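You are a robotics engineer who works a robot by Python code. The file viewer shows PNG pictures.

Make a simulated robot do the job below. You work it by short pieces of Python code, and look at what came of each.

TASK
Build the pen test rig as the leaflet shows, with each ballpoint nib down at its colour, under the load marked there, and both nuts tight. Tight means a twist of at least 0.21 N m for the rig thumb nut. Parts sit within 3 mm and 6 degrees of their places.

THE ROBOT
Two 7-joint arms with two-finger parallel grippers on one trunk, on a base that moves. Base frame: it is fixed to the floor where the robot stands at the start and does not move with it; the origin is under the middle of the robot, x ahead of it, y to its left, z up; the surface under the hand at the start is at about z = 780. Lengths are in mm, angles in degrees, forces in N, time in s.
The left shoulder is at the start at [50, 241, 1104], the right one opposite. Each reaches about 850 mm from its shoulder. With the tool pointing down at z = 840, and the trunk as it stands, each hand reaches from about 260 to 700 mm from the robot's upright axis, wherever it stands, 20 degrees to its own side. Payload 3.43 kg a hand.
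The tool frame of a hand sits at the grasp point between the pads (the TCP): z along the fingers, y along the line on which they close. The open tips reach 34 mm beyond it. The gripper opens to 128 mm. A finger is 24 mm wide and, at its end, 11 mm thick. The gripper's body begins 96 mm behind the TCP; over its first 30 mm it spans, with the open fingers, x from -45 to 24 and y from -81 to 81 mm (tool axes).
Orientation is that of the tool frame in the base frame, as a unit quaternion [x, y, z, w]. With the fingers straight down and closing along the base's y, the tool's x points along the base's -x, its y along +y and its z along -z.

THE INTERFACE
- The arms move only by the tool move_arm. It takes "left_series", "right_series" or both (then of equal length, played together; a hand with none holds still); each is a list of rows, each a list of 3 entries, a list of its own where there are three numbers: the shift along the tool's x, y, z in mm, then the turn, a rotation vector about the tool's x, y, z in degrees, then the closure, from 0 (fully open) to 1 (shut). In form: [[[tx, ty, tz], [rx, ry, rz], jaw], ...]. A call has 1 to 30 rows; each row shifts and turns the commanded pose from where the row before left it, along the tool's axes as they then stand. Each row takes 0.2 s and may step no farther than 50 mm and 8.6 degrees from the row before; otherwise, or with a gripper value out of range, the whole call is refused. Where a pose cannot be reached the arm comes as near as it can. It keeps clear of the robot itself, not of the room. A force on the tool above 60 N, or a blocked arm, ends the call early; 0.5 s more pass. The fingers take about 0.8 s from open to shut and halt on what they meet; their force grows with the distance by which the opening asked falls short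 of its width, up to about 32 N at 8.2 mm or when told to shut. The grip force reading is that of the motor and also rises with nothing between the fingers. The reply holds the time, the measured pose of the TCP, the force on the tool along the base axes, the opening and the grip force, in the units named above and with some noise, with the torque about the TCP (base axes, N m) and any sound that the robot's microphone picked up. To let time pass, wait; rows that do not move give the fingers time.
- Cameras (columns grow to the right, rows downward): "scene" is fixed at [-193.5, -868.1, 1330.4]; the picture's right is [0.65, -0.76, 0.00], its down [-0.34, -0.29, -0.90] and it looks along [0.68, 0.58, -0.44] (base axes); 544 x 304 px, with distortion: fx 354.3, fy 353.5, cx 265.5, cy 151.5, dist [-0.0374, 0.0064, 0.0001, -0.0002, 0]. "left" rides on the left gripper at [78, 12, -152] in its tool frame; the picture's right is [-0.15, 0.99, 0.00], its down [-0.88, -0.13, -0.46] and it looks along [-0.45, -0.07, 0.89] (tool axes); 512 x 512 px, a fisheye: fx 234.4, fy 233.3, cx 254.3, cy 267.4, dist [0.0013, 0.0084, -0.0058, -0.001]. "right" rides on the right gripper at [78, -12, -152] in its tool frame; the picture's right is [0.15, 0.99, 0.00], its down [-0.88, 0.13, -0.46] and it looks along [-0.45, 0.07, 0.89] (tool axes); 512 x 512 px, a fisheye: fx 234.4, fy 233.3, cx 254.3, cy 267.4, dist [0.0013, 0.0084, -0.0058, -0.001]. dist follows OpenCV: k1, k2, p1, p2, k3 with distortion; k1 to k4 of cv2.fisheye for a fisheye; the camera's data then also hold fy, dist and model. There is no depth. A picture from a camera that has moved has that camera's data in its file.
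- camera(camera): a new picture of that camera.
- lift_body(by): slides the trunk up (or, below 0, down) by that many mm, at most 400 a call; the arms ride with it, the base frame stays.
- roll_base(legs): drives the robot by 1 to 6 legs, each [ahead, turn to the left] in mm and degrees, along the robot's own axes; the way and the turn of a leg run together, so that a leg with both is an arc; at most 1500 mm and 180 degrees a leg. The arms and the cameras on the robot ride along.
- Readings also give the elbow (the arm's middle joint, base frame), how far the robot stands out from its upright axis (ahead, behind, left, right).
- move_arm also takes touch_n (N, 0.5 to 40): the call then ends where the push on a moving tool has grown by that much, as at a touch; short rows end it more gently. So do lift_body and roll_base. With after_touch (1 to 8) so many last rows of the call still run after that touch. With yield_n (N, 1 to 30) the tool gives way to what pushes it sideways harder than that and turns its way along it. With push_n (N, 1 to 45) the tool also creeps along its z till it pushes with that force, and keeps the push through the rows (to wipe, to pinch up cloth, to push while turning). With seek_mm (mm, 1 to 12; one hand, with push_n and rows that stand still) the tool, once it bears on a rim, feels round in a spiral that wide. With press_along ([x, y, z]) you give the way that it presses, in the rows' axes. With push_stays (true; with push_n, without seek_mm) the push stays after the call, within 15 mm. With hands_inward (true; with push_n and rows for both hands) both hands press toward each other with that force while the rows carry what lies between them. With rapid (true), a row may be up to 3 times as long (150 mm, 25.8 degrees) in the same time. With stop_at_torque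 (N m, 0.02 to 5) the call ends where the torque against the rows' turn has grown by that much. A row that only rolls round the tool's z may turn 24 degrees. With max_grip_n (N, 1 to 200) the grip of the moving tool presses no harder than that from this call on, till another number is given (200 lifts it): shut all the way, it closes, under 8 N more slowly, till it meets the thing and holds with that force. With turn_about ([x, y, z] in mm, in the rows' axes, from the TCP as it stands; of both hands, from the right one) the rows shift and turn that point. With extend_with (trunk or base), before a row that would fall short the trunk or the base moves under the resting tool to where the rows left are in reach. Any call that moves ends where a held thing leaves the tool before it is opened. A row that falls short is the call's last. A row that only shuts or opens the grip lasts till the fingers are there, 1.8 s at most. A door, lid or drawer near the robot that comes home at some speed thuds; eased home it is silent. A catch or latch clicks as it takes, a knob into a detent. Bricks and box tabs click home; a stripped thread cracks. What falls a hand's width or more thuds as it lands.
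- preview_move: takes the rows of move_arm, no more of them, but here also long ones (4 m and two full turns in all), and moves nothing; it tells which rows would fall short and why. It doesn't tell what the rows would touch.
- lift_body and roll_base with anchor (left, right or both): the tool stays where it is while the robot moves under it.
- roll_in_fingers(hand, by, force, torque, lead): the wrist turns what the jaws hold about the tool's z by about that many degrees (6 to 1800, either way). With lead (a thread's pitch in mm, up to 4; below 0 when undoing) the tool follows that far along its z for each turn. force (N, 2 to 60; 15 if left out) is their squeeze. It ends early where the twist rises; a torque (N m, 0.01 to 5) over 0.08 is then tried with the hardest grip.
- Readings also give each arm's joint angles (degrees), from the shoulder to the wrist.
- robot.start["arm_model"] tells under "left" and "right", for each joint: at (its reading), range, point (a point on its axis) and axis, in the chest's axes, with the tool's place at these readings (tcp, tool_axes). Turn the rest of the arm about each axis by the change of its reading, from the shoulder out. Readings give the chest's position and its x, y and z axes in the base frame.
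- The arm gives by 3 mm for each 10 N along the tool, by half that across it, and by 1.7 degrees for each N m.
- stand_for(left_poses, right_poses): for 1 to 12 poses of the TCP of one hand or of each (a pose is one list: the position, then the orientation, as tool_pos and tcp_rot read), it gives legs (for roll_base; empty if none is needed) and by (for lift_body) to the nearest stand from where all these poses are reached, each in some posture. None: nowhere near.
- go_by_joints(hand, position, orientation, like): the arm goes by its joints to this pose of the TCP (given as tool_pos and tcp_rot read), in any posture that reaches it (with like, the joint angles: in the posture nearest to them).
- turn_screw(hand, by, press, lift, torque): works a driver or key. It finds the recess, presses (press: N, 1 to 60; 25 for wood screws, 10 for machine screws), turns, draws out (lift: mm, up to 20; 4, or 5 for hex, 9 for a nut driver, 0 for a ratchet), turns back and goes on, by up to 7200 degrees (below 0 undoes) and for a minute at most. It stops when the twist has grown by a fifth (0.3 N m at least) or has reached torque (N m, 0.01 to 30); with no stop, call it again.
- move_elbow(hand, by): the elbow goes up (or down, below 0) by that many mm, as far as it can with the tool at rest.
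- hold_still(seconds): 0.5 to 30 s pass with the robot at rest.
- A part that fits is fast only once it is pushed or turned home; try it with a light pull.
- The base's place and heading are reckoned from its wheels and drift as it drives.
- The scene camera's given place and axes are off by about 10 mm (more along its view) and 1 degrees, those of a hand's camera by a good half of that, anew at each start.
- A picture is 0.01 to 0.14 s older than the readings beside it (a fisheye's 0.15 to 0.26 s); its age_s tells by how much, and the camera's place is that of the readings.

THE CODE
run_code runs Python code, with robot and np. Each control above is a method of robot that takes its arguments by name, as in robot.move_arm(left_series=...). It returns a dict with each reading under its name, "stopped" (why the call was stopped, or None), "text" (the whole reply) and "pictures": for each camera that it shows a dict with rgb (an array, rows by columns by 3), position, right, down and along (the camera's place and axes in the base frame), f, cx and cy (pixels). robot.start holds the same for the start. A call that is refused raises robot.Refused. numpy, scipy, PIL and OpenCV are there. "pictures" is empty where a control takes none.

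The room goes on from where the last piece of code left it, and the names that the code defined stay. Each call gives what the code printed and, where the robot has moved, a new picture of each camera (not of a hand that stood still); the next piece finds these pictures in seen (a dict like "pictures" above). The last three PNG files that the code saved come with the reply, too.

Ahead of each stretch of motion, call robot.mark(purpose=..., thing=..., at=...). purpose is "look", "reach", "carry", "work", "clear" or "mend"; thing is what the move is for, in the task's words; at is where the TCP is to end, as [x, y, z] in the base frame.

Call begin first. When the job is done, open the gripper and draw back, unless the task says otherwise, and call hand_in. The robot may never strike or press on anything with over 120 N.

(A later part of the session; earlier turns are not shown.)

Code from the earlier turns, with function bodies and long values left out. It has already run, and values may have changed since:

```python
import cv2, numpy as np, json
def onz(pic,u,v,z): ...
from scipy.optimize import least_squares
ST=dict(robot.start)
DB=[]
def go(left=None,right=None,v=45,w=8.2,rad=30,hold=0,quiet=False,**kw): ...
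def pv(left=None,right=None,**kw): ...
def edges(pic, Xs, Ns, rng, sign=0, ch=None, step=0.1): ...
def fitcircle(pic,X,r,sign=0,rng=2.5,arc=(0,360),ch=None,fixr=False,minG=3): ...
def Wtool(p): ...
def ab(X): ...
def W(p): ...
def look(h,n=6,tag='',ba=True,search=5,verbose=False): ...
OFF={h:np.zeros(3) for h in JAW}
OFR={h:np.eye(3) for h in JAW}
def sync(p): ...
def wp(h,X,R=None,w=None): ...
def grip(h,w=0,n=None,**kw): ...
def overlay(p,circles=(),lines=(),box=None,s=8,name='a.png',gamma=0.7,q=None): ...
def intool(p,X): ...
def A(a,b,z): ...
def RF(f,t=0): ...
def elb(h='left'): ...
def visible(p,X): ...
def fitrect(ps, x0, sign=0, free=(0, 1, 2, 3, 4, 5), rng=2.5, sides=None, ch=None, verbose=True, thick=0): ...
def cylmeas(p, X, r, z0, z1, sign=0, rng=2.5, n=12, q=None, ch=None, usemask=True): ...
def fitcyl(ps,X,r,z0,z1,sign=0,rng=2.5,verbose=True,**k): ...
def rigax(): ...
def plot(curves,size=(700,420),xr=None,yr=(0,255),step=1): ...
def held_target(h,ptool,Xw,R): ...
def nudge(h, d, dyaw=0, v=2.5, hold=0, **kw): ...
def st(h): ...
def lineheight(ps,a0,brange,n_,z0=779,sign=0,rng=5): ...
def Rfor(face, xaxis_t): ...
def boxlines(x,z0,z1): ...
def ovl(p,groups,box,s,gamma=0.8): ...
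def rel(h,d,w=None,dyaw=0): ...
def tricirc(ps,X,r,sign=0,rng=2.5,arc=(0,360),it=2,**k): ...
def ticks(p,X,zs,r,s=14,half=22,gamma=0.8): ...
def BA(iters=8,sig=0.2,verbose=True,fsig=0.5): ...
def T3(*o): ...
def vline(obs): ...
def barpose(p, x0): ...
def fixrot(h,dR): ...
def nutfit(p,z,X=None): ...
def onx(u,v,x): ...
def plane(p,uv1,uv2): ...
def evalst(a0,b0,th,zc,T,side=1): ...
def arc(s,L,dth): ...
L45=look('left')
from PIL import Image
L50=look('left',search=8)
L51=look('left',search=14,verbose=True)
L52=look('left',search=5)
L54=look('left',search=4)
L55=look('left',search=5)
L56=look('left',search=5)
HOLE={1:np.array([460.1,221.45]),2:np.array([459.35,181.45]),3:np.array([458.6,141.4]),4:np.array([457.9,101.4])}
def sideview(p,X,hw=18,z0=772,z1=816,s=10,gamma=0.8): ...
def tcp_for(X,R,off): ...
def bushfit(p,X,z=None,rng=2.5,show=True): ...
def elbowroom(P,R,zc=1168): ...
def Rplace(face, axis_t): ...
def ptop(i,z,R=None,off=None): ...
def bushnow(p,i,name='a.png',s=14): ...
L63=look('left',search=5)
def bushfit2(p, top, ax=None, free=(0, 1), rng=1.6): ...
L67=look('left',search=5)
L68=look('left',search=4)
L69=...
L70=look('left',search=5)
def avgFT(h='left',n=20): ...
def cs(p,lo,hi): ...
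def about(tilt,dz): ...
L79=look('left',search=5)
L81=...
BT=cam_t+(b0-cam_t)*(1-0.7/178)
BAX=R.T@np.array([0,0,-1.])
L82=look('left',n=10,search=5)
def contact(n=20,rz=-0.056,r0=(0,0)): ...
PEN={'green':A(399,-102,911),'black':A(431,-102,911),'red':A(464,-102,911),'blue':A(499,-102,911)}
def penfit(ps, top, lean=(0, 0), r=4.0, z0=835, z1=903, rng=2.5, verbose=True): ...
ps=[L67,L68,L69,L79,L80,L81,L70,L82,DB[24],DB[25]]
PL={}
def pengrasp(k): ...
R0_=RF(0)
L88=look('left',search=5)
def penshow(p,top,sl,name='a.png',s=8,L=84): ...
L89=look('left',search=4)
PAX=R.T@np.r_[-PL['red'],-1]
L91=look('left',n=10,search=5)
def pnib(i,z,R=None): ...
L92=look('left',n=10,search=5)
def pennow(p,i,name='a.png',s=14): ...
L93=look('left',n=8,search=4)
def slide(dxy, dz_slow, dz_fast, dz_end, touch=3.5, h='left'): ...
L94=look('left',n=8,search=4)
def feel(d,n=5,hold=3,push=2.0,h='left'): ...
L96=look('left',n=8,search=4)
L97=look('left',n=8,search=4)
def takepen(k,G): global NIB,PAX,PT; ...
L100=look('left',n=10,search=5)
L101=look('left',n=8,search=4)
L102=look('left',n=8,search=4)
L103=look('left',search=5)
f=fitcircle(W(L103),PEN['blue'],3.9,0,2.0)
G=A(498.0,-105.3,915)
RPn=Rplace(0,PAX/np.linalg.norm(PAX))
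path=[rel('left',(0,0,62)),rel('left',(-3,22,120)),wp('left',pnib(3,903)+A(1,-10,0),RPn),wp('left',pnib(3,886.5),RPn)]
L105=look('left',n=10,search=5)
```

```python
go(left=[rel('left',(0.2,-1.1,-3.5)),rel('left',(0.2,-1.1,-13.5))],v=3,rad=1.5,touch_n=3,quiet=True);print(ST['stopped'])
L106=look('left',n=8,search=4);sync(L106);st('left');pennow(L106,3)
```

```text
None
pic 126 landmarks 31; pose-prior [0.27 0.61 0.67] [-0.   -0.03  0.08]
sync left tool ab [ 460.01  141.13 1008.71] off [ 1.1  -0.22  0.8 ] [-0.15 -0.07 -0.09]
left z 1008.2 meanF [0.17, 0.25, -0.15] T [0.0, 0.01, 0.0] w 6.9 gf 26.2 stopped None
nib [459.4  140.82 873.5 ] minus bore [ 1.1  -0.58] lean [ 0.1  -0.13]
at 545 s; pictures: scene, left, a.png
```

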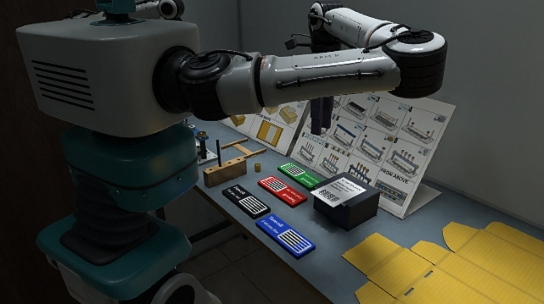

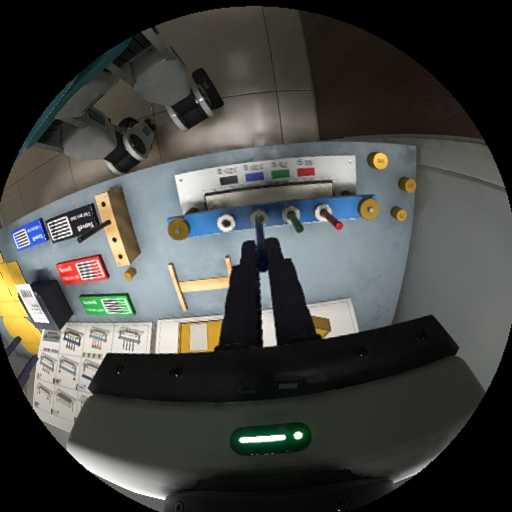

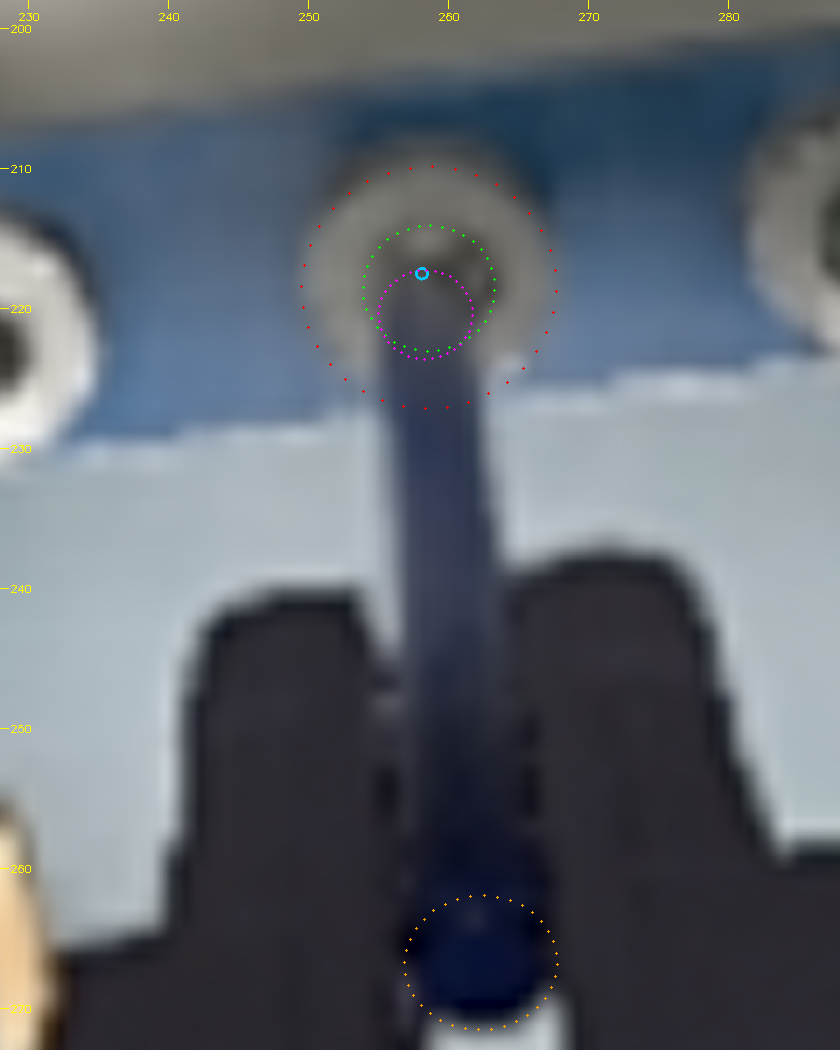

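```python
slide((-0.35,0.65),14,63,69.0,touch=3)
L107=look('left',n=8,search=4);sync(L107);st('left');pennow(L107,3)
```

```text
22 rows None [475.7, 58.9, 940.5]
pic 127 landmarks 28; pose-prior [ 0.21  1.28 -0.01] [0.05 0.02 0.07]
sync left tool ab [459.31 142.16 940.29] off [0.81 0.17 1.38] [-0.06 -0.03 -0.08]
left z 940.5 meanF [-0.02, -0.11, 1.97] T [-0.01, 0.0, 0.01] w 6.9 gf 26.8 stopped None
nib [458.55 142.02 805.08] minus bore [0.25 0.62] lean [ 0.04 -0.06]
at 550 s; pictures: scene, left, a.png
```

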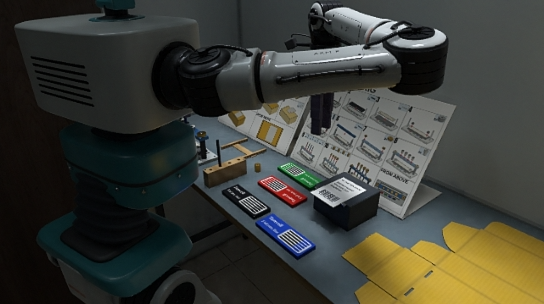

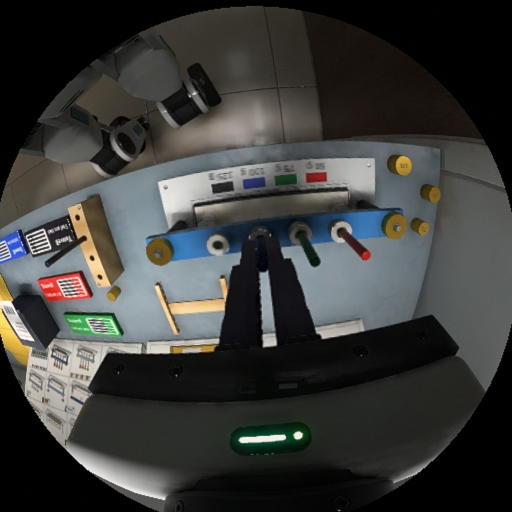

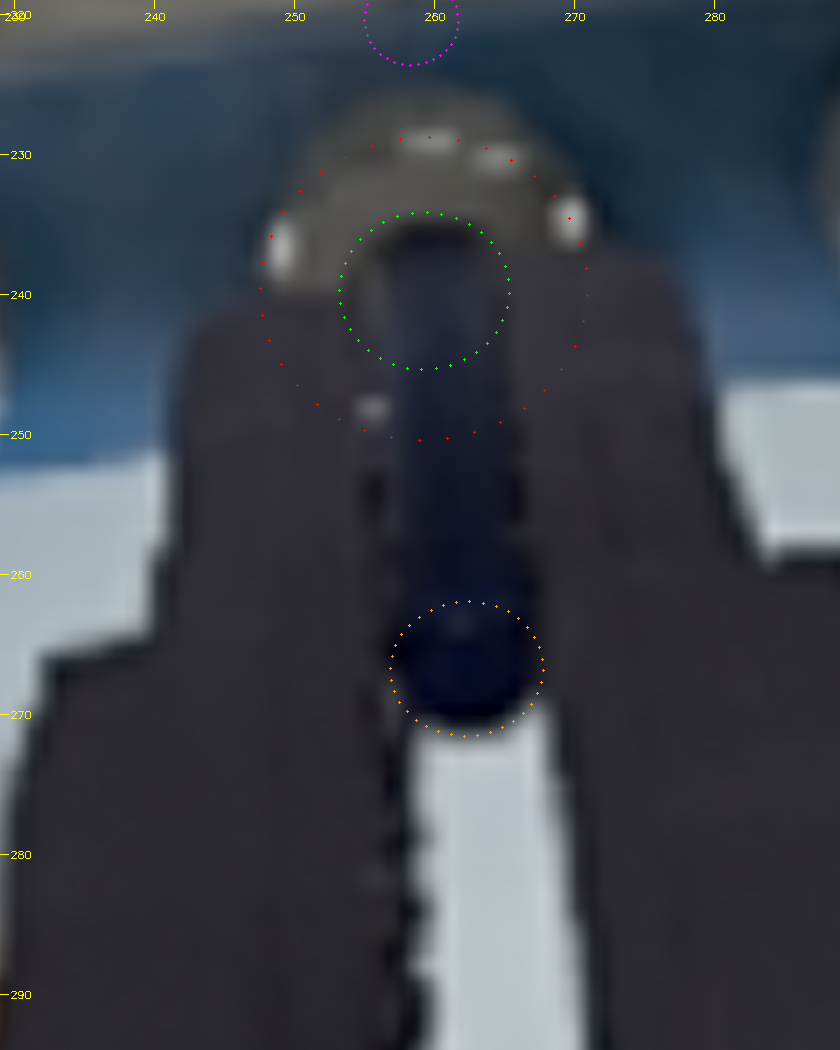

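```python
robot.mark(purpose='clear',thing='blue ballpoint',at=list(rel('left',(0,0,45))[0]))
grip('left',19)
for X0 in (A(399.3,-101,827.5),A(463.1,-103.7,827.5),A(496.5,-105,827.5)):
    tricirc([L105,L107,L100]+([L103] if ab(X0)[0]<490 else []) if ab(X0)[0]<490 else [L105,L107,L106],X0,4.8,1,2.0)
f=fitcircle(W(L103),PEN['black'],3.9,0,1.5);print(ab(f['X']).round(2),2*f['r'])
PEN['black'],PL['black']=penfit([L67,L68,L69,L88,L89,L91,L92,L93,L94,L96,L100,L101,L102,L105,L106,L107],PEN['black'],PL['black'],rng=1.5)
OFF['left']=np.array([0.5,-0.3,0.]);OFR['left']=np.eye(3)
G=A(431.2,-101.9,915)
path=[rel('left',(0,0,58),19),wp('left',A(434,-78,988),R0_,22),wp('left',G+[0,0,52],R0_,22),wp('left',G+[0,0,20],R0_,22)]
robot.mark(purpose='reach',thing='black ballpoint',at=list(wp('left',G)[0]))
go(left=path,v=32,rad=15);elb()
L108=look('left',search=5);sync(L108)
f=fitcircle(W(L108),PEN['black'],3.9,0,2.0);print(ab(f['X']).round(2),2*f['r'],intool(L108,f['X']).round(2));penshow(L108,PEN['black'],PL['black'])
```

```text
t 550.8 stopped None | 
 left pos [476.0, 60.3, 938.6] F [-0.6, 0.6, 0.0] T [0.0, 0.0, 0.03] w 19.0 gf 0.0 q [86.4, 50.3, -84.9, 116.4, 88.2, -92.3, 47.4] el [292.3, 304.7, 1157.2]
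 left joints allow a turn about the tool's z of: [220.0, -120.0] base [103.9, -198.9, 8.7] chest z 1171.4
circle ab [ 400.3  -102.    827.86] d [np.float64(8.77), np.float64(8.77), np.float64(8.59), np.float64(9.57)] res [[-0.1, 0.1], [0.1, -0.1], [-0.1, -0.0], [0.0, -0.1]]
circle ab [ 464.12 -103.46  827.93] d [np.float64(8.38), np.float64(8.61), np.float64(8.47), np.float64(9.8)] res [[0.0, 0.1], [0.1, -0.1], [-0.0, 0.2], [-0.0, -0.3]]
circle ab [ 496.32 -104.37  827.72] d [np.float64(8.6), np.float64(8.43), np.float64(8.24)] res [[-0.0, -0.0], [0.0, 0.0], [-0.0, -0.0]]
[ 430.76 -101.07  911.  ] 5.556315564350579
top [ 430.82 -101.13  911.  ] lean deg [-0.61  0.58] d 7.54 [(85, 18, 0.04), (86, 18, 0.01), (87, 18, -0.06), (106, 13, 0.23), (107, 14, -0.1), (109, 18, -0.25), (110, 13, 0.07), (111, 17, 0.17), (112, 15, -0.03), (114, 16, 0.14), (119, 11, -0.01), (120, 13, -0.16), (121, 18, 0.2), (125, 13, -0.26), (126, 14, -0.14), (127, 15, -0.04)]
left err [-1.17 -0.47  0.4 ] [-0.1   0.12  0.06] rows 12
t 553.8 stopped None | 
 left pos [406.0, -176.3, 935.4] F [1.2, -0.1, 0.8] T [-0.01, -0.01, 0.02] w 22.0 gf 0.0 q [89.1, 9.6, -88.4, 114.2, 89.9, -91.5, 86.2] el [415.8, 125.1, 1159.5]
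 left joints allow a turn about the tool's z of: [250.0, -80.0] base [103.9, -198.9, 8.7] chest z 1165.4
elbow ab [ 388.  196. 1160.]
pic 128 landmarks 47; pose-prior [ 1.05  0.4  -0.56] [-0.07 -0.04 -0.03]
sync left tool ab [ 430.52 -102.42  934.36] off [-0.29 -0.71 -0.64] [-0.23  0.09  0.01]
[ 430.88 -101.19  911.  ] 7.927082206432231 [-0.38  1.33 23.36]
at 554 s; pictures: scene, left, a.png
```

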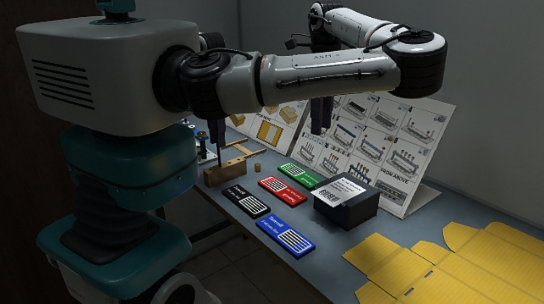

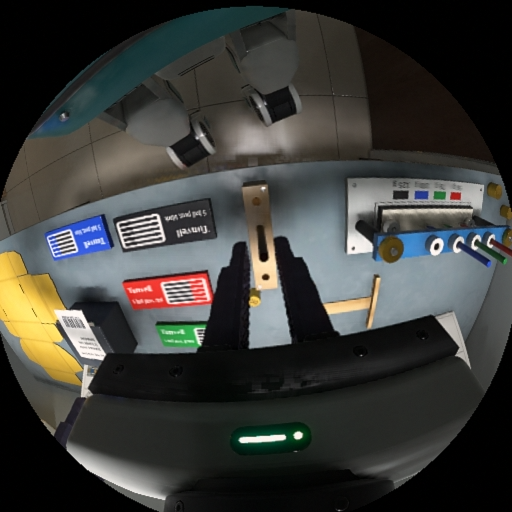

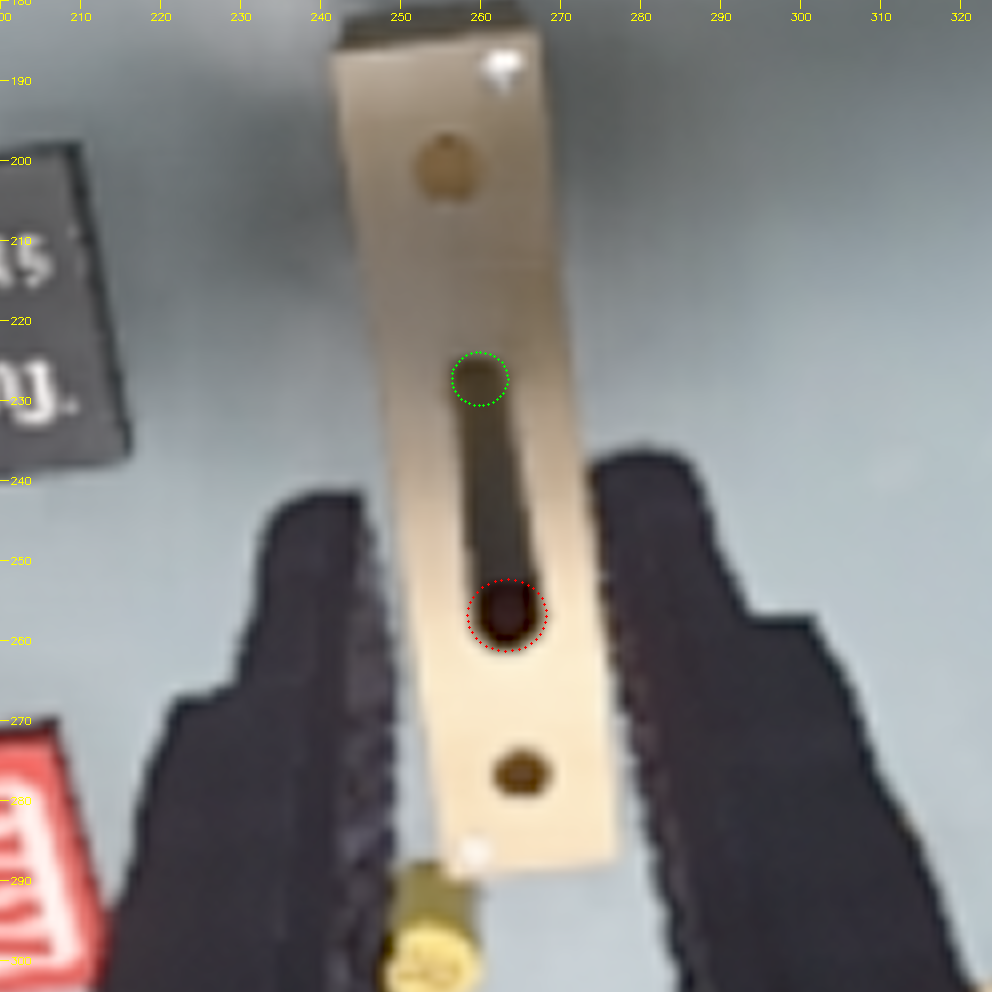

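```python
OFF['left']=np.array([0.2,-0.5,-0.2]);G=A(431.2,-102.3,915)
L109=takepen('black',G)
assert 6<ST['left_grip_width']<8.5
OFF['left']=np.array([0.7,-0.4,0.3]);OFR['left']=np.eye(3)
RPn=Rplace(0,PAX/np.linalg.norm(PAX))
path=[rel('left',(0,0,62)),rel('left',(3,22,120)),wp('left',pnib(4,903)+A(-1,-10,0),RPn),wp('left',pnib(4,886.5),RPn)]
robot.mark(purpose='carry',thing='black ballpoint',at=list(wp('left',pnib(4,805))[0]))
go(left=path,v=22,rad=12);elb()
L110=look('left',n=10,search=5);sync(L110);pennow(L110,4)
```

```text
pic 129 landmarks 45; pose-prior [-0.19 -0.18 -0.42] [-0.02  0.01  0.07]
sync left tool ab [ 431.79 -101.94  915.67] off [ 0.85 -0.25  0.47] [-0.05 -0.19 -0.01]
[ 0.67  0.09 54.66] None
t 557.2 stopped None | 
 left pos [409.0, -176.4, 916.2] F [0.2, -0.7, 0.1] T [-0.02, 0.01, 0.03] w 7.5 gf 12.7 q [89.0, 9.3, -91.2, 113.9, 88.3, -89.4, 86.2] el [416.8, 123.9, 1158.0]
 left joints allow a turn about the tool's z of: [250.0, -90.0] base [103.9, -198.9, 8.7] chest z 1162.4
pic 130 landmarks 45; pose-prior [-0.16 -0.25 -0.39] [0.02 0.02 0.07]
left z 916.2 meanF [-0.11, 0.25, 0.44] T [-0.02, -0.01, -0.03] w 7.1 gf 26.1 stopped None
[1.02 0.   4.69] [  0.18   0.   136.19]
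left err [-0.91  0.07 -0.99] [ 0.19 -0.15  0.06] rows 16
t 561.3 stopped None | 
 left pos [467.3, 19.7, 1021.4] F [0.2, 0.6, -0.9] T [0.0, 0.0, 0.01] w 7.1 gf 26.4 q [97.9, 42.6, -80.8, 114.1, 101.4, -101.1, 54.5] el [321.8, 275.7, 1196.3]
 left joints allow a turn about the tool's z of: [220.0, -120.0] base [103.9, -198.9, 8.7] chest z 1161.3
elbow ab [ 270.  329. 1196.]
pic 131 landmarks 33; pose-prior [0.13 0.85 0.5 ] [ 0.04 -0.03  0.  ]
sync left tool ab [ 457.4   101.94 1022.72] off [-0.38  0.73  0.33] [ 0.23 -0.22  0.01]
nib [456.78 102.57 886.53] minus bore [-0.82  1.57] lean [0.18 0.27]
at 562 s; pictures: scene, left, a.png
```

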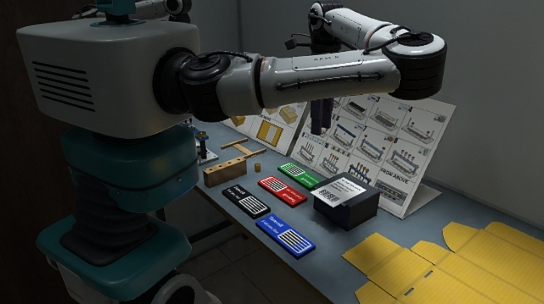

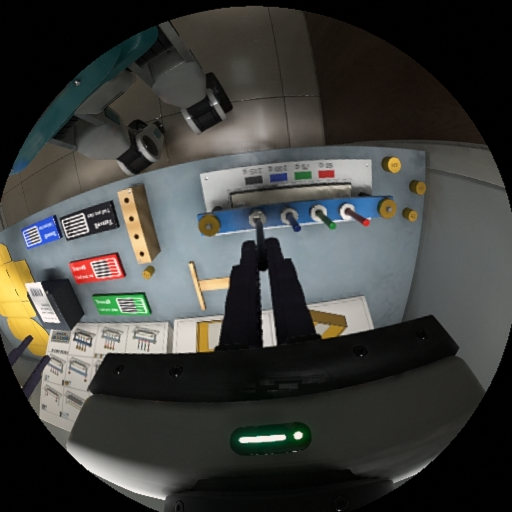

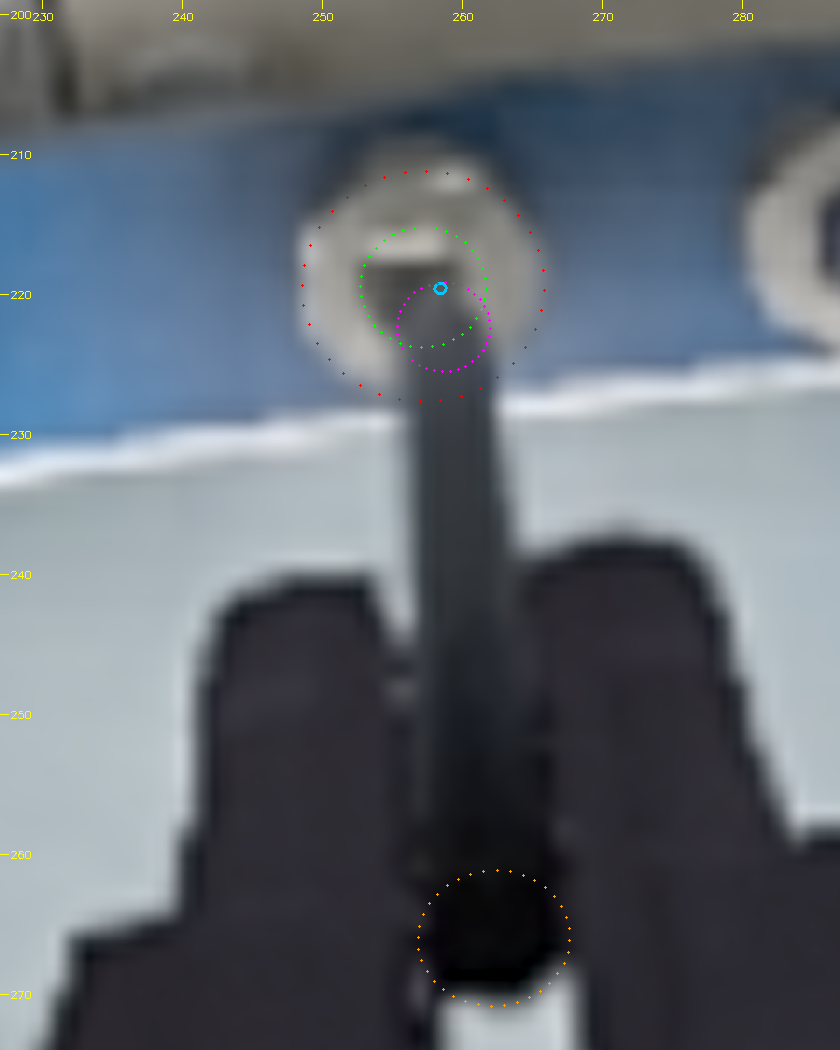

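```python
go(left=[rel('left',(0.8,-1.1,-3.5)),rel('left',(0.8,-1.1,-13.5))],v=3,rad=1.5,touch_n=3,quiet=True);print(ST['stopped'])
L111=look('left',n=8,search=4);sync(L111);st('left');pennow(L111,4)
```

```text
None
pic 132 landmarks 31; pose-prior [-0.36  0.68  0.11] [-0.    0.02  0.02]
sync left tool ab [ 459.84  100.2  1008.49] off [ 1.15 -0.19 -0.4 ] [ 0.22 -0.21  0.  ]
left z 1008.9 meanF [0.21, 0.12, 0.41] T [-0.01, 0.02, 0.03] w 7.1 gf 26.8 stopped None
nib [459.18 100.79 872.3 ] minus bore [ 1.58 -0.21] lean [0.17 0.25]
at 564 s; pictures: scene, left, a.png
```

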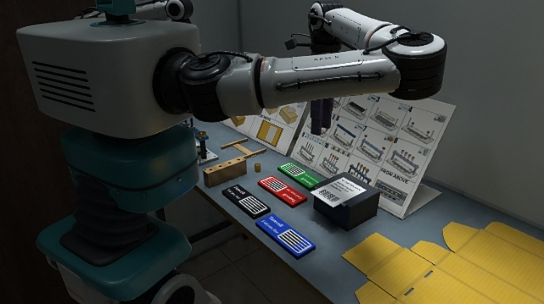

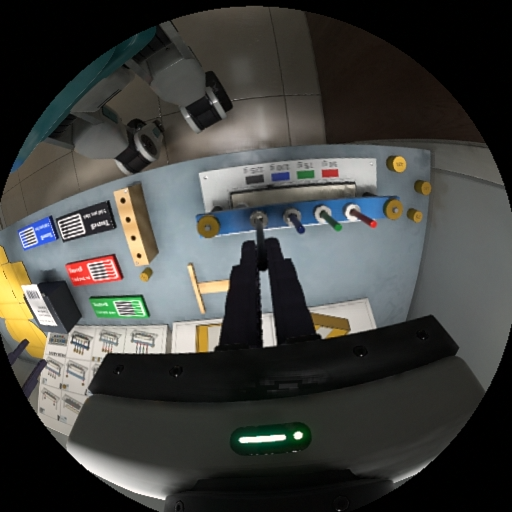

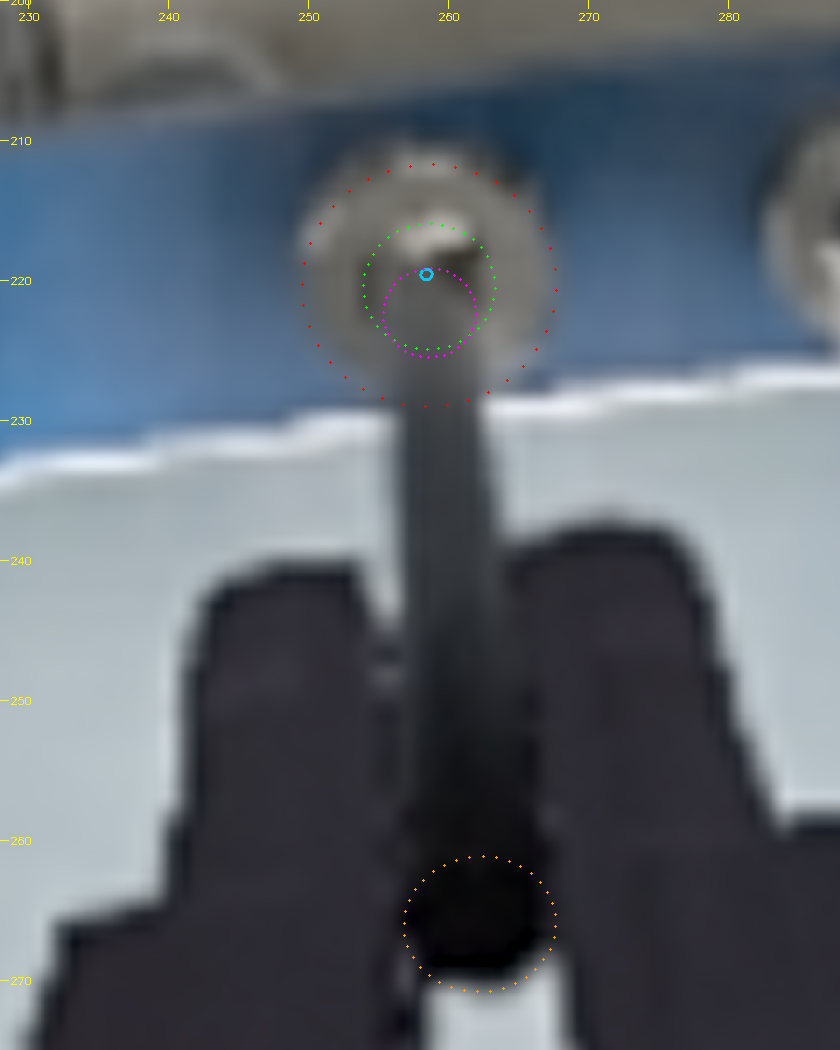

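```python
slide((-1.15,0.35),13,62,67.2,touch=3)
L112=look('left',n=8,search=4);sync(L112);st('left');pennow(L112,4)
```

```text
21 rows None [467.4, 19.7, 942.4]
pic 133 landmarks 30; pose-prior [-0.07  0.75 -0.76] [ 0.06 -0.01  0.05]
sync left tool ab [457.74 101.12 941.85] off [0.3  0.51 0.16] [ 0.16 -0.06  0.  ]
left z 942.3 meanF [-0.07, -0.1, 0.13] T [-0.07, 0.0, 0.01] w 7.1 gf 26.5 stopped None
nib [456.77 101.51 805.66] minus bore [-0.83  0.51] lean [0.03 0.17]
at 569 s; pictures: scene, left, a.png
```

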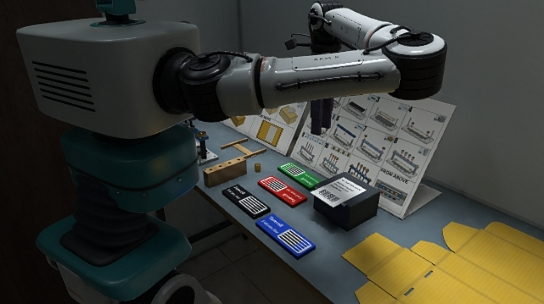

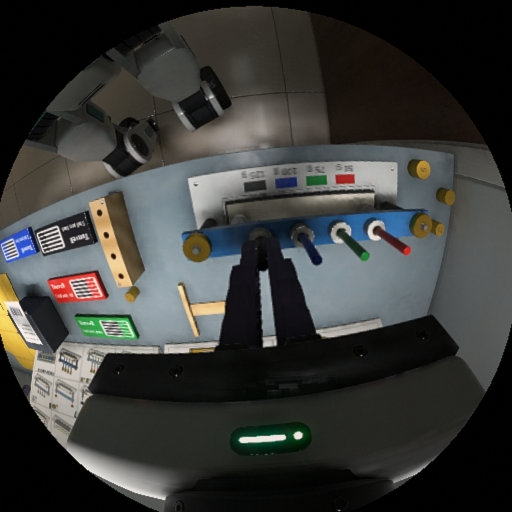

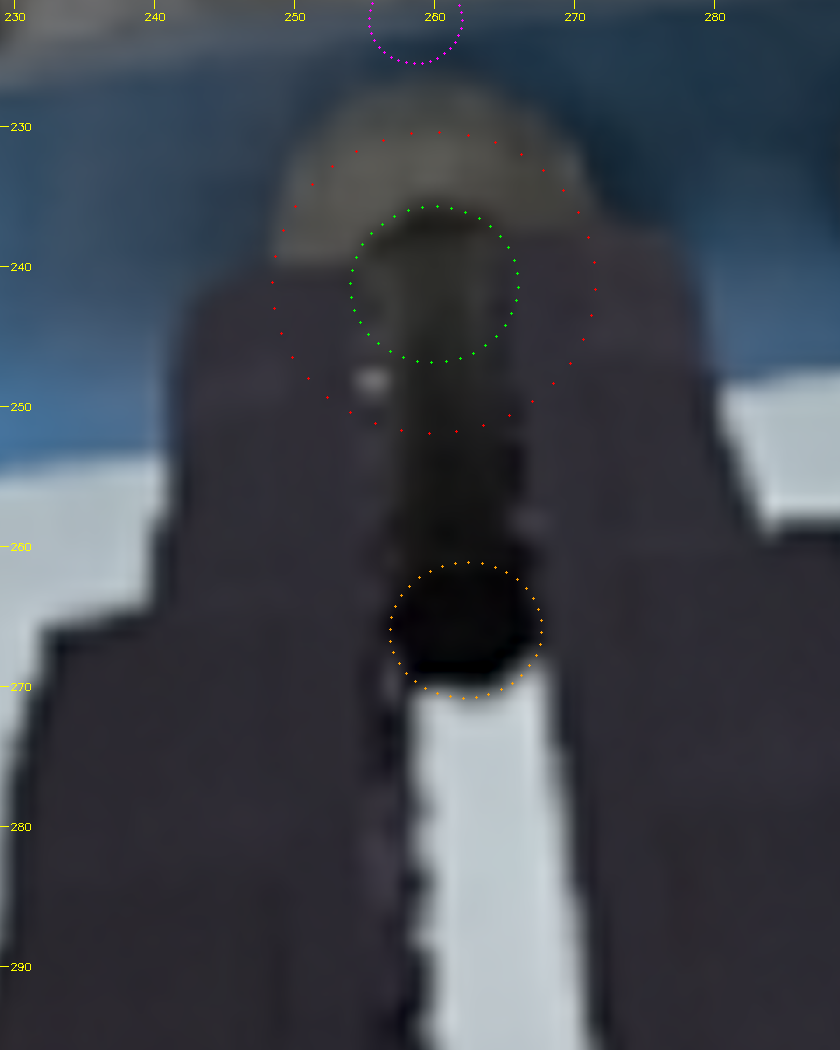

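```python
robot.mark(purpose='clear',thing='black ballpoint',at=list(rel('left',(0,0,45))[0]))
grip('left',19)
L113=look('left',n=8,search=4)
WT={50:A(552,-127,802),75:A(500,394,803),100:A(446,410,803),125:A(403,348,803)};WR={50:9.5,75:11.5,100:13,125:14.5}
sets={50:[L79,L81,L88,L91,L82,L70,L108],75:[L45,L50,L51,L52,L55,L56,L63,L96],100:[L45,L50,L51,L52,L55,L56,L96],125:[L45,L50,L51,L52,L54,L56,L96]}
for k in WT:
    print(k,end=' ');WT[k],WR[k]=tricirc(sets[k],WT[k],WR[k],-1,2.5,it=3,ch=(0.5,0.4,0.1))
ims=[]
for k in WT:
    c=[]
    for p in DB:
        if p['hand']=='scene': continue
        X=WT[k];cc=W(p)['position'];d=np.linalg.norm(X-cc);el=np.degrees(np.arcsin((cc[2]-X[2])/d))
        if visible(p,np.array([X,X-[0,0,25]])).all() and el<58: c.append((d/np.cos(np.radians(el)),p['id']))
    c.sort();ims.append(np.vstack([sideview(DB[i],WT[k],hw=20,z0=755,z1=822,s=7) for _,i in (c[0],c[3])]))
Image.fromarray(np.hstack(ims)).save('a.png')
```

```text
t 569.7 stopped None | 
 left pos [467.5, 19.7, 942.3] F [0.9, 0.5, 0.0] T [-0.01, -0.01, -0.03] w 19.2 gf 0.0 q [88.9, 43.8, -85.6, 116.9, 91.2, -93.8, 54.6] el [323.2, 279.6, 1158.0]
 left joints allow a turn about the tool's z of: [220.0, -110.0] base [103.9, -198.9, 8.7] chest z 1161.3
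pic 134 landmarks 29; pose-prior [-0.26  0.77 -0.43] [-0.01  0.03  0.08]
50 circle ab [ 549.58 -126.51  801.95] d [np.float64(17.65), np.float64(17.19), np.float64(18.26), np.float64(17.04), np.float64(16.58), np.float64(17.72)] res [[0.1, -0.0], [-0.2, -0.2], [0.3, -0.1], [0.0, -0.0], [-0.3, 0.1], [-0.1, -0.1]]
75 circle ab [501.36 394.8  801.8 ] d [np.float64(21.84), np.float64(22.15), np.float64(22.07), np.float64(21.58), np.float64(22.0), np.float64(21.71), np.float64(21.78), np.float64(21.58)] res [[-0.1, -0.1], [0.0, -0.0], [0.1, -0.0], [-0.0, -0.1], [-0.0, -0.1], [-0.1, -0.1], [0.1, -0.0], [-0.1, 0.2]]
100 circle ab [447.34 411.78 801.85] d [np.float64(24.99), np.float64(25.16), np.float64(25.09), np.float64(24.88), np.float64(25.09), np.float64(25.09), np.float64(25.02)] res [[-0.2, 0.0], [-0.0, -0.0], [0.0, -0.1], [0.0, -0.2], [-0.0, -0.1], [-0.0, -0.1], [0.0, 0.2]]
125 circle ab [404.57 348.42 801.94] d [np.float64(27.92), np.float64(27.85), np.float64(27.77), np.float64(27.98), np.float64(28.1), np.float64(27.94), np.float64(27.7)] res [[-0.2, 0.2], [-0.1, -0.0], [-0.1, -0.0], [0.1, -0.1], [0.1, -0.1], [0.1, -0.1], [0.1, 0.1]]
at 570 s; pictures: scene, left, a.png
```

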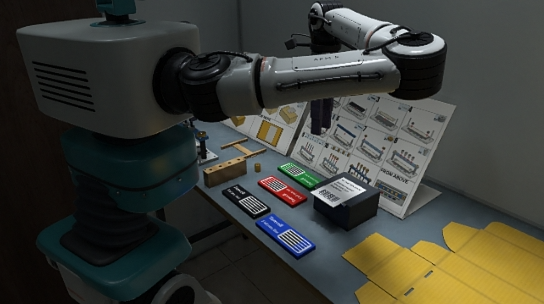

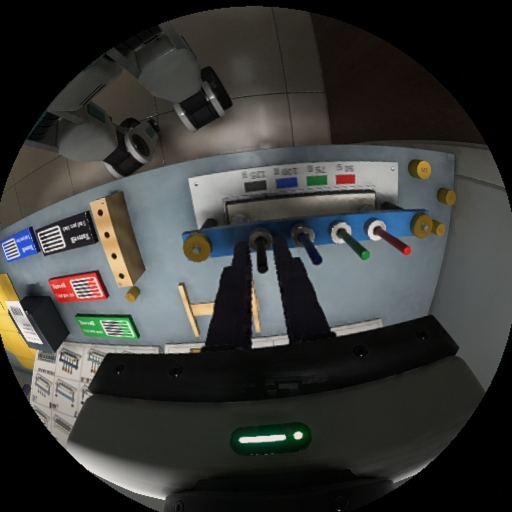

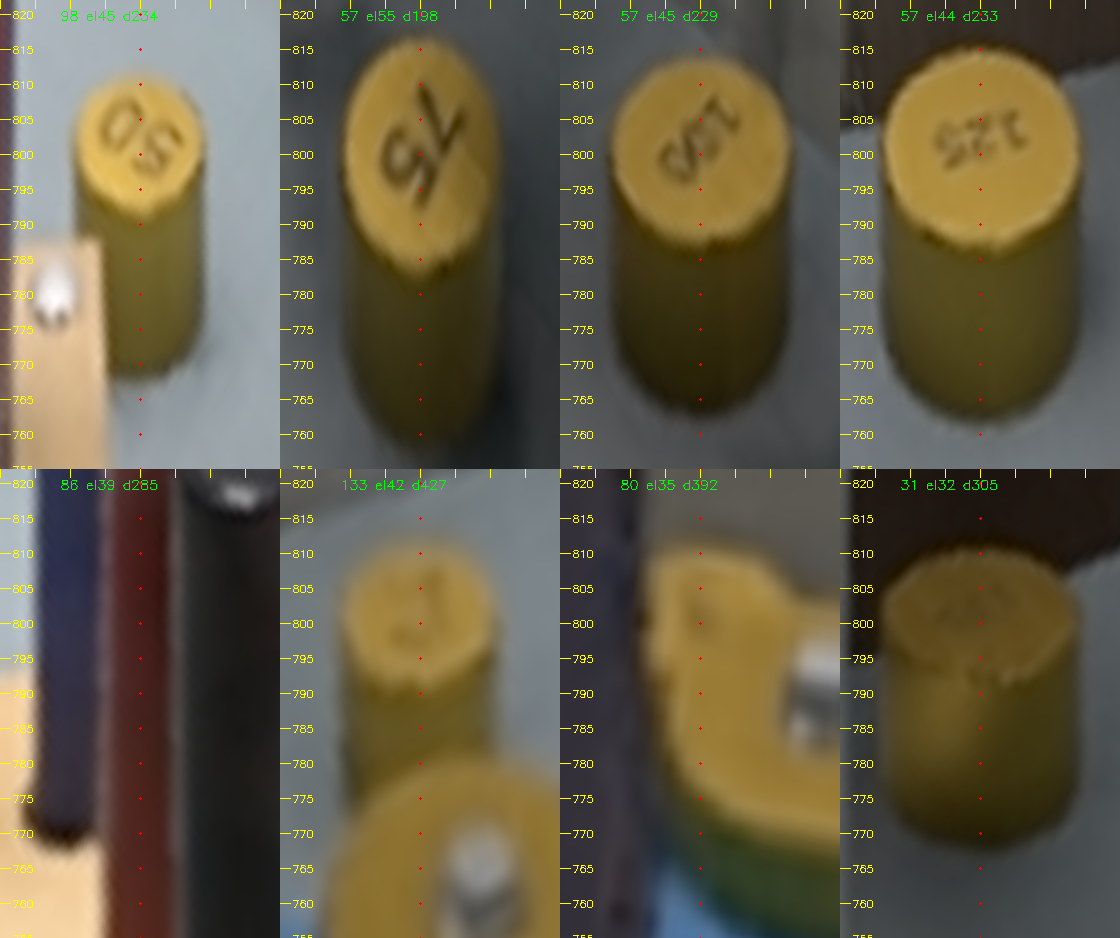

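```python
WR={50:9.5,75:11.35,100:13.0,125:14.5}
for k in WT: WT[k][2]=802.1
PTOP={}
for i,pp in {1:[L97,L100,L102,L105,L107,L110,L112,L113],2:[L105,L107,L110,L111,L112,L113],3:[L110,L111,L112,L113,L108],4:[L113]}.items():
    X0=A(*HOLE[i],936)
    if i<4:
        print(i,end=' ');X,_=tricirc(pp,X0,3.9,0,2.2,it=3);print('   minus hole',(ab(X)[:2]-HOLE[i]).round(2))
    o=[(ab(fitcircle(W(p),X0,3.9,0,2.2)['X'])[:2]-HOLE[i]).round(2).tolist() for p in pp];print('   at 936:',o)
for k in (75,100,125):
    for face,tilt in [(90,0),(90,10),(90,15),(70,10),(110,10)]:
        R_=RF(face,tilt);P=tcp_for(WT[k]-[0,0,9],R_,[0,0,27.5]);print(k,face,tilt,elbowroom(P,R_),'| up',elbowroom(P+[0,0,150],R_))
for i in (1,2,3,4):
    R_=RF(90,10);print(i,elbowroom(tcp_for(A(*HOLE[i],955),R_,[0,0,27.5]),R_))
```

```text
1 circle ab [459.19 222.26 938.31] d [np.float64(8.23), np.float64(8.1), np.float64(8.17), np.float64(7.24), np.float64(7.64), np.float64(7.67), np.float64(7.35), np.float64(7.57)] res [[-0.2, 1.0], [0.5, 0.5], [0.1, 0.2], [-0.4, 0.0], [-0.2, -0.5], [-0.0, -0.3], [0.1, -0.5], [0.0, -0.4]]
   minus hole [-0.91  0.81]
   at 936: [[-0.51, 1.01], [-0.76, 0.69], [0.09, 1.31], [-0.1, 2.02], [0.81, 2.16], [0.19, 1.98], [0.75, 2.51], [0.66, 2.6]]
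2 circle ab [457.76 180.52 939.98] d [np.float64(8.04), np.float64(8.23), np.float64(8.45), np.float64(7.65), np.float64(7.63), np.float64(8.28)] res [[-0.1, 1.5], [-0.0, -0.2], [0.1, -0.5], [-0.0, -0.7], [-0.1, -0.7], [0.2, 0.4]]
   minus hole [-1.59 -0.93]
   at 936: [[-1.82, -0.15], [0.71, -0.01], [0.29, 0.27], [0.55, 0.49], [1.12, 1.17], [0.04, 0.82]]
3 circle ab [457.51 141.86 937.3 ] d [np.float64(8.2), np.float64(8.37), np.float64(8.48), np.float64(8.18), np.float64(8.38)] res [[-0.1, -0.0], [0.1, 0.4], [-0.0, 0.0], [0.0, 0.1], [0.1, -0.4]]
   minus hole [-1.09  0.46]
   at 936: [[-0.63, 0.82], [-1.07, 0.62], [-0.44, 0.77], [-0.54, 0.75], [0.41, 2.72]]
   at 936: [[1.01, -0.85]]
75 90 0 D 522 elbow b max 361, handle min 82 at [ 206.  340. 1048.] | up D 512 elbow b max 366, handle min 102 at [ 228.  346. 1090.]
75 90 10 D 496 elbow b max 361, handle min 81 at [ 201.  341. 1046.] | up D 484 elbow b max 366, handle min 98 at [ 225.  346. 1084.]
75 90 15 D 485 elbow b max 360, handle min 81 at [ 201.  343. 1050.] | up D 471 elbow b max 365, handle min 95 at [ 226.  343. 1077.]
75 70 10 D 485 elbow b max 366, handle min 76 at [ 185.  345. 1044.] | up D 472 elbow b max 370, handle min 89 at [ 219.  341. 1064.]
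75 110 10 D 510 elbow b max 355, handle min 86 at [ 216.  337. 1050.] | up D 498 elbow b max 361, handle min 108 at [ 235.  345. 1097.]
100 90 0 D 494 elbow b max 375, handle min 70 at [ 152.  354. 1048.] | up D 483 elbow b max 378, handle min 88 at [ 176.  362. 1086.]
100 90 10 D 465 elbow b max 375, handle min 69 at [ 147.  351. 1040.] | up D 452 elbow b max 378, handle min 86 at [ 171.  363. 1083.]
100 90 15 D 452 elbow b max 375, handle min 69 at [ 147.  353. 1045.] | up D 437 elbow b max 378, handle min 82 at [ 172.  360. 1077.]
100 70 10 D 455 elbow b max 378, handle min 70 at [ 132.  352. 1038.] | up D 442 elbow b max 380, handle min 75 at [ 166.  357. 1062.]
100 110 10 D 478 elbow b max 372, handle min 72 at [ 163.  349. 1042.] | up D 465 elbow b max 376, handle min 96 at [ 182.  364. 1096.]
125 90 0 D 422 elbow b max 380, handle min 81 at [ 104.  356. 1044.] | up D 408 elbow b max 381, handle min 86 at [ 130.  369. 1085.]
125 90 10 D 394 elbow b max 380, handle min 79 at [ 108.  353. 1039.] | up D 378 elbow b max 381, handle min 97 at [ 130.  373. 1100.]
125 90 15 D 383 elbow b max 379, handle min 76 at [ 113.  357. 1047.] | up D 365 elbow b max 381, handle min 93 at [ 136.  371. 1096.]
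125 70 10 D 384 elbow b max 381, handle min 88 at [  92.  357. 1049.] | up D 368 elbow b max 381, handle min 82 at [ 123.  367. 1076.]
125 110 10 D 408 elbow b max 378, handle min 72 at [ 123.  354. 1041.] | up D 393 elbow b max 380, handle min 107 at [ 141.  375. 1114.]
1 D 371 elbow b max 358, handle min 131 at [ 232.  353. 1130.]
2 D 361 elbow b max 347, handle min 136 at [ 256.  341. 1129.]
3 D 355 elbow b max 331, handle min 154 at [ 281.  327. 1141.]
4 D 354 elbow b max 311, handle min 168 at [ 308.  306. 1141.]
at 570 s; pictures: none, as the robot has not moved
```

```python
def wfit(p,k,top,ax=None,rng=2.0,verbose=True):
    # outline of a weight: far rim of the top, both sides, near rim of the foot; shifts it level
    q=W(p);top=np.array(top,float);ax=np.array([0,0,-1.]) if ax is None else ax;r=WR[k]
    d=top-q['position'];a0=np.degrees(np.arctan2(d[1],d[0]));sh=np.zeros(2);dr=0
    for it in range(3):
        rows=[];lab=[]
        for j,(dz,lo,hi) in enumerate([(0.3,-60,61),(23.7,120,241),(0.3,130,231)]):
            an=np.radians(a0+np.arange(lo,hi,5.));N=np.stack([np.cos(an),np.sin(an),0*an],1);rr=r-(0.5 if j==2 else 0.15)
            off,g=edges(q,top+np.r_[sh,0]+dz*ax+rr*N,N,rng if it==0 else 1.1,0);m=g>2
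            rows+=[(n[0],n[1],o,min(gg,12)*(0.2 if j==2 else 1)) for n,o,gg in zip(N[m],off[m],g[m])];lab+=[j]*m.sum()
        M=np.array(rows);lab=np.array(lab);s=least_squares(lambda x:np.r_[(M[:,:2]@x[:2]+x[2]-M[:,2])*np.sqrt(M[:,3]/12),0.5*x[2]],np.zeros(3),loss='cauchy',f_scale=0.2);sh+=s.x[:2]
    res=M[:,2]-M[:,:2]@s.x[:2]
    if verbose: print('weight shift',ab(np.r_[sh,0])[:2].round(2),'res',[(round(float(np.median(res[lab==j])),2),int((lab==j).sum())) if (lab==j).any() else None for j in range(3)],'in tool',intool(p,top+np.r_[sh,0]).round(2))
    return top+np.r_[sh,0]
def wshow(p,k,X,s=10,name='a.png',ax=np.array([0,0,-1.]),extra=[]): overlay(p,circles=[(X,WR[k]),(X+24*ax,WR[k])]+extra,s=s,gamma=0.55,name=name)
RW=RF(20,10);PW=tcp_for(WT[50]-[0,0,9],RW,[0,0,27.5]);print(ab(PW))
OFF['left']=np.array([0.5,-0.5,0.]);OFR['left']=np.eye(3)
path=[rel('left',(0,0,55),19),wp('left',A(520,-70,960),RF(14,7),30),wp('left',PW+[0,0,75],RW,32),wp('left',PW+[0,0,26],RW,32)]
pv(left=path)
robot.mark(purpose='reach',thing='50 g weight',at=list(wp('left',PW)[0]))
go(left=path,v=32,rad=15);elb()
L114=look('left',search=5);sync(L114);X=wfit(L114,50,WT[50]);wshow(L114,50,X)
```

```text
[ 545.08860076 -128.1473754   820.18221321]
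every row is in reach
left err [0.34 0.16 1.12] [ 0.04 -0.14 -0.05] rows 13
t 573.2 stopped None | 
 left pos [515.4, -220.6, 847.3] F [0.3, -0.7, -0.4] T [-0.02, -0.02, -0.02] w 32.0 gf 0.0 q [83.2, -1.6, -98.8, 90.3, 72.9, -82.3, 95.9] el [424.7, 61.9, 1126.6]
 left joints allow a turn about the tool's z of: [270.0, -100.0] base [103.9, -198.9, 8.7] chest z 1165.0
elbow ab [ 408.  136. 1127.]
pic 135 landmarks 21; pose-prior [-0.36  0.01 -0.75] [-0.11  0.01 -0.01]
sync left tool ab [ 544.61 -128.25  846.64] off [ 0.04 -0.52  0.46] [-0.08 -0.16 -0.08]
weight shift [-0.07 -0.14] res [(-0.07, 25), (-0.13, 25), (0.24, 21)] in tool [ 2.78 -0.08 44.75]
at 574 s; pictures: scene, left, a.png
```

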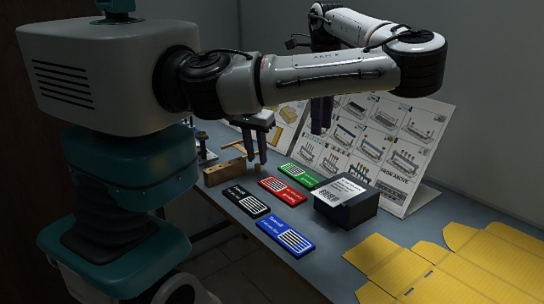

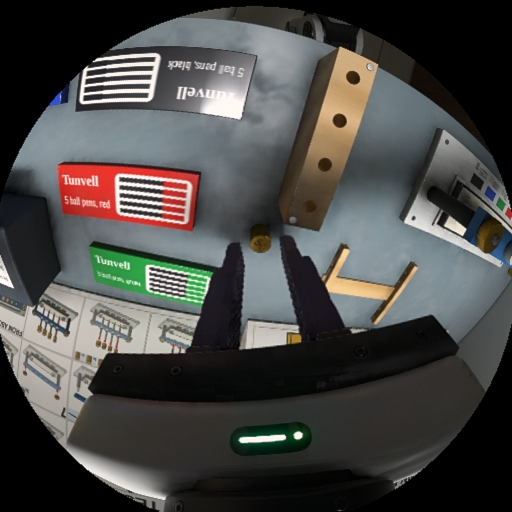

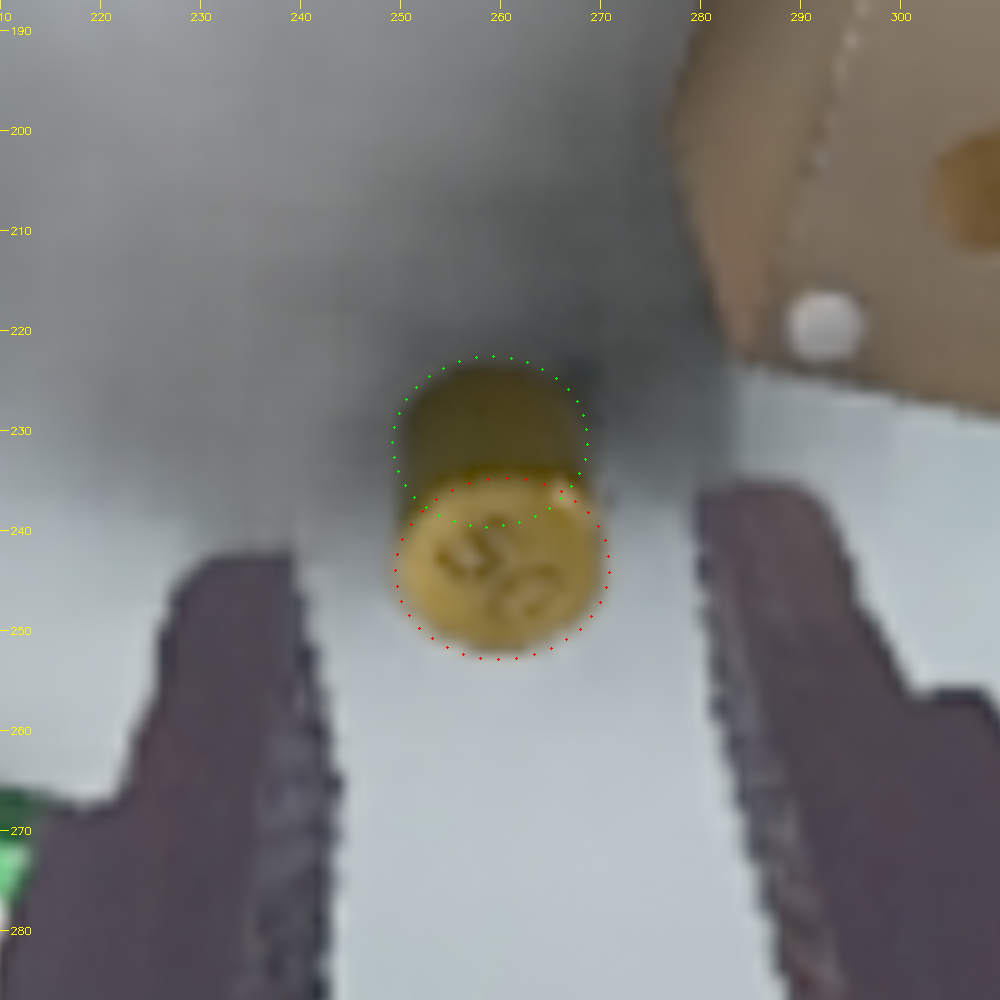

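```python
q=W(L114)
for uv in [(283,222.5),(310,228.5)]: print(ab(onz(q,*uv,828)).round(1))
for face,w in ((20,32),(10,28),(5,28)):
    R_=RF(face,10);P=tcp_for(WT[50]-[0,0,9],R_,[0,0,27.5]);print(face,w,ab(P+R_@[12,w/2+20,-8]).round(1))
```

```text
[ 513.1 -119.2  828. ]
[513.6 -97.9 828. ]
20 32 [520.4 -98.8 826. ]
10 28 [526.  -96.2 826. ]
5 28 [528.7 -94.2 826. ]
at 574 s; pictures: none, as the robot has not moved
```

```python
def takeweight(k,PW,RW,w,X):
    global BT,BAX
    go(left=[wp('left',PW+[0,0,14],RW,w),wp('left',PW,RW,w)],v=8,rad=5,touch_n=4,quiet=True);print(ST['stopped'])
    p=look('left',search=4);X=wfit(p,k,X);y=intool(p,X);z1=Wtool(p)[0][2]
    assert abs(y[1])<2.2 and abs(y[0]+1.6)<3 and not ST['stopped']
    grip('left',0,20);p=look('left',n=12,search=4);st('left');X=wfit(p,k,X);t,R=Wtool(p);print('tool z',round(z1,2),round(t[2],2),ST['left_tool_pos'][2])
    BT=intool(p,X);BAX=R.T@np.array([0,0,-1.]);wshow(p,k,X,s=14);return p
OFF['left'][2]=0.2
L115=takeweight(50,PW,RW,28,X)
```

```text
None
pic 136 landmarks 15; pose-prior [-1.15 -0.48 -0.45] [-0.01  0.02 -0.07]
weight shift [-0.01 -0.16] res [(-0.11, 25), (-0.21, 25), (0.13, 21)] in tool [-1.52  0.65 19.13]
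t 576.9 stopped None | 
 left pos [515.7, -221.7, 821.2] F [-0.2, -0.5, -0.2] T [-0.02, 0.0, -0.02] w 18.2 gf 18.7 q [80.6, -2.3, -100.7, 88.2, 70.7, -80.6, 95.5] el [420.0, 60.3, 1108.4]
 left joints allow a turn about the tool's z of: [270.0, -110.0] base [103.9, -198.9, 8.7] chest z 1165.0
pic 137 landmarks 15; pose-prior [-0.44  0.17 -0.15] [ 0.    0.01 -0.05]
left z 821.2 meanF [0.08, 0.08, -0.02] T [-0.04, -0.01, 0.03] w 18.2 gf 18.7 stopped None
weight shift [-0.34  0.26] res [(-0.03, 25), (-0.05, 25), (0.4, 21)] in tool [-1.45  0.19 19.36]
tool z 820.68 820.92 821.2
at 577 s; pictures: scene, left, a.png
```

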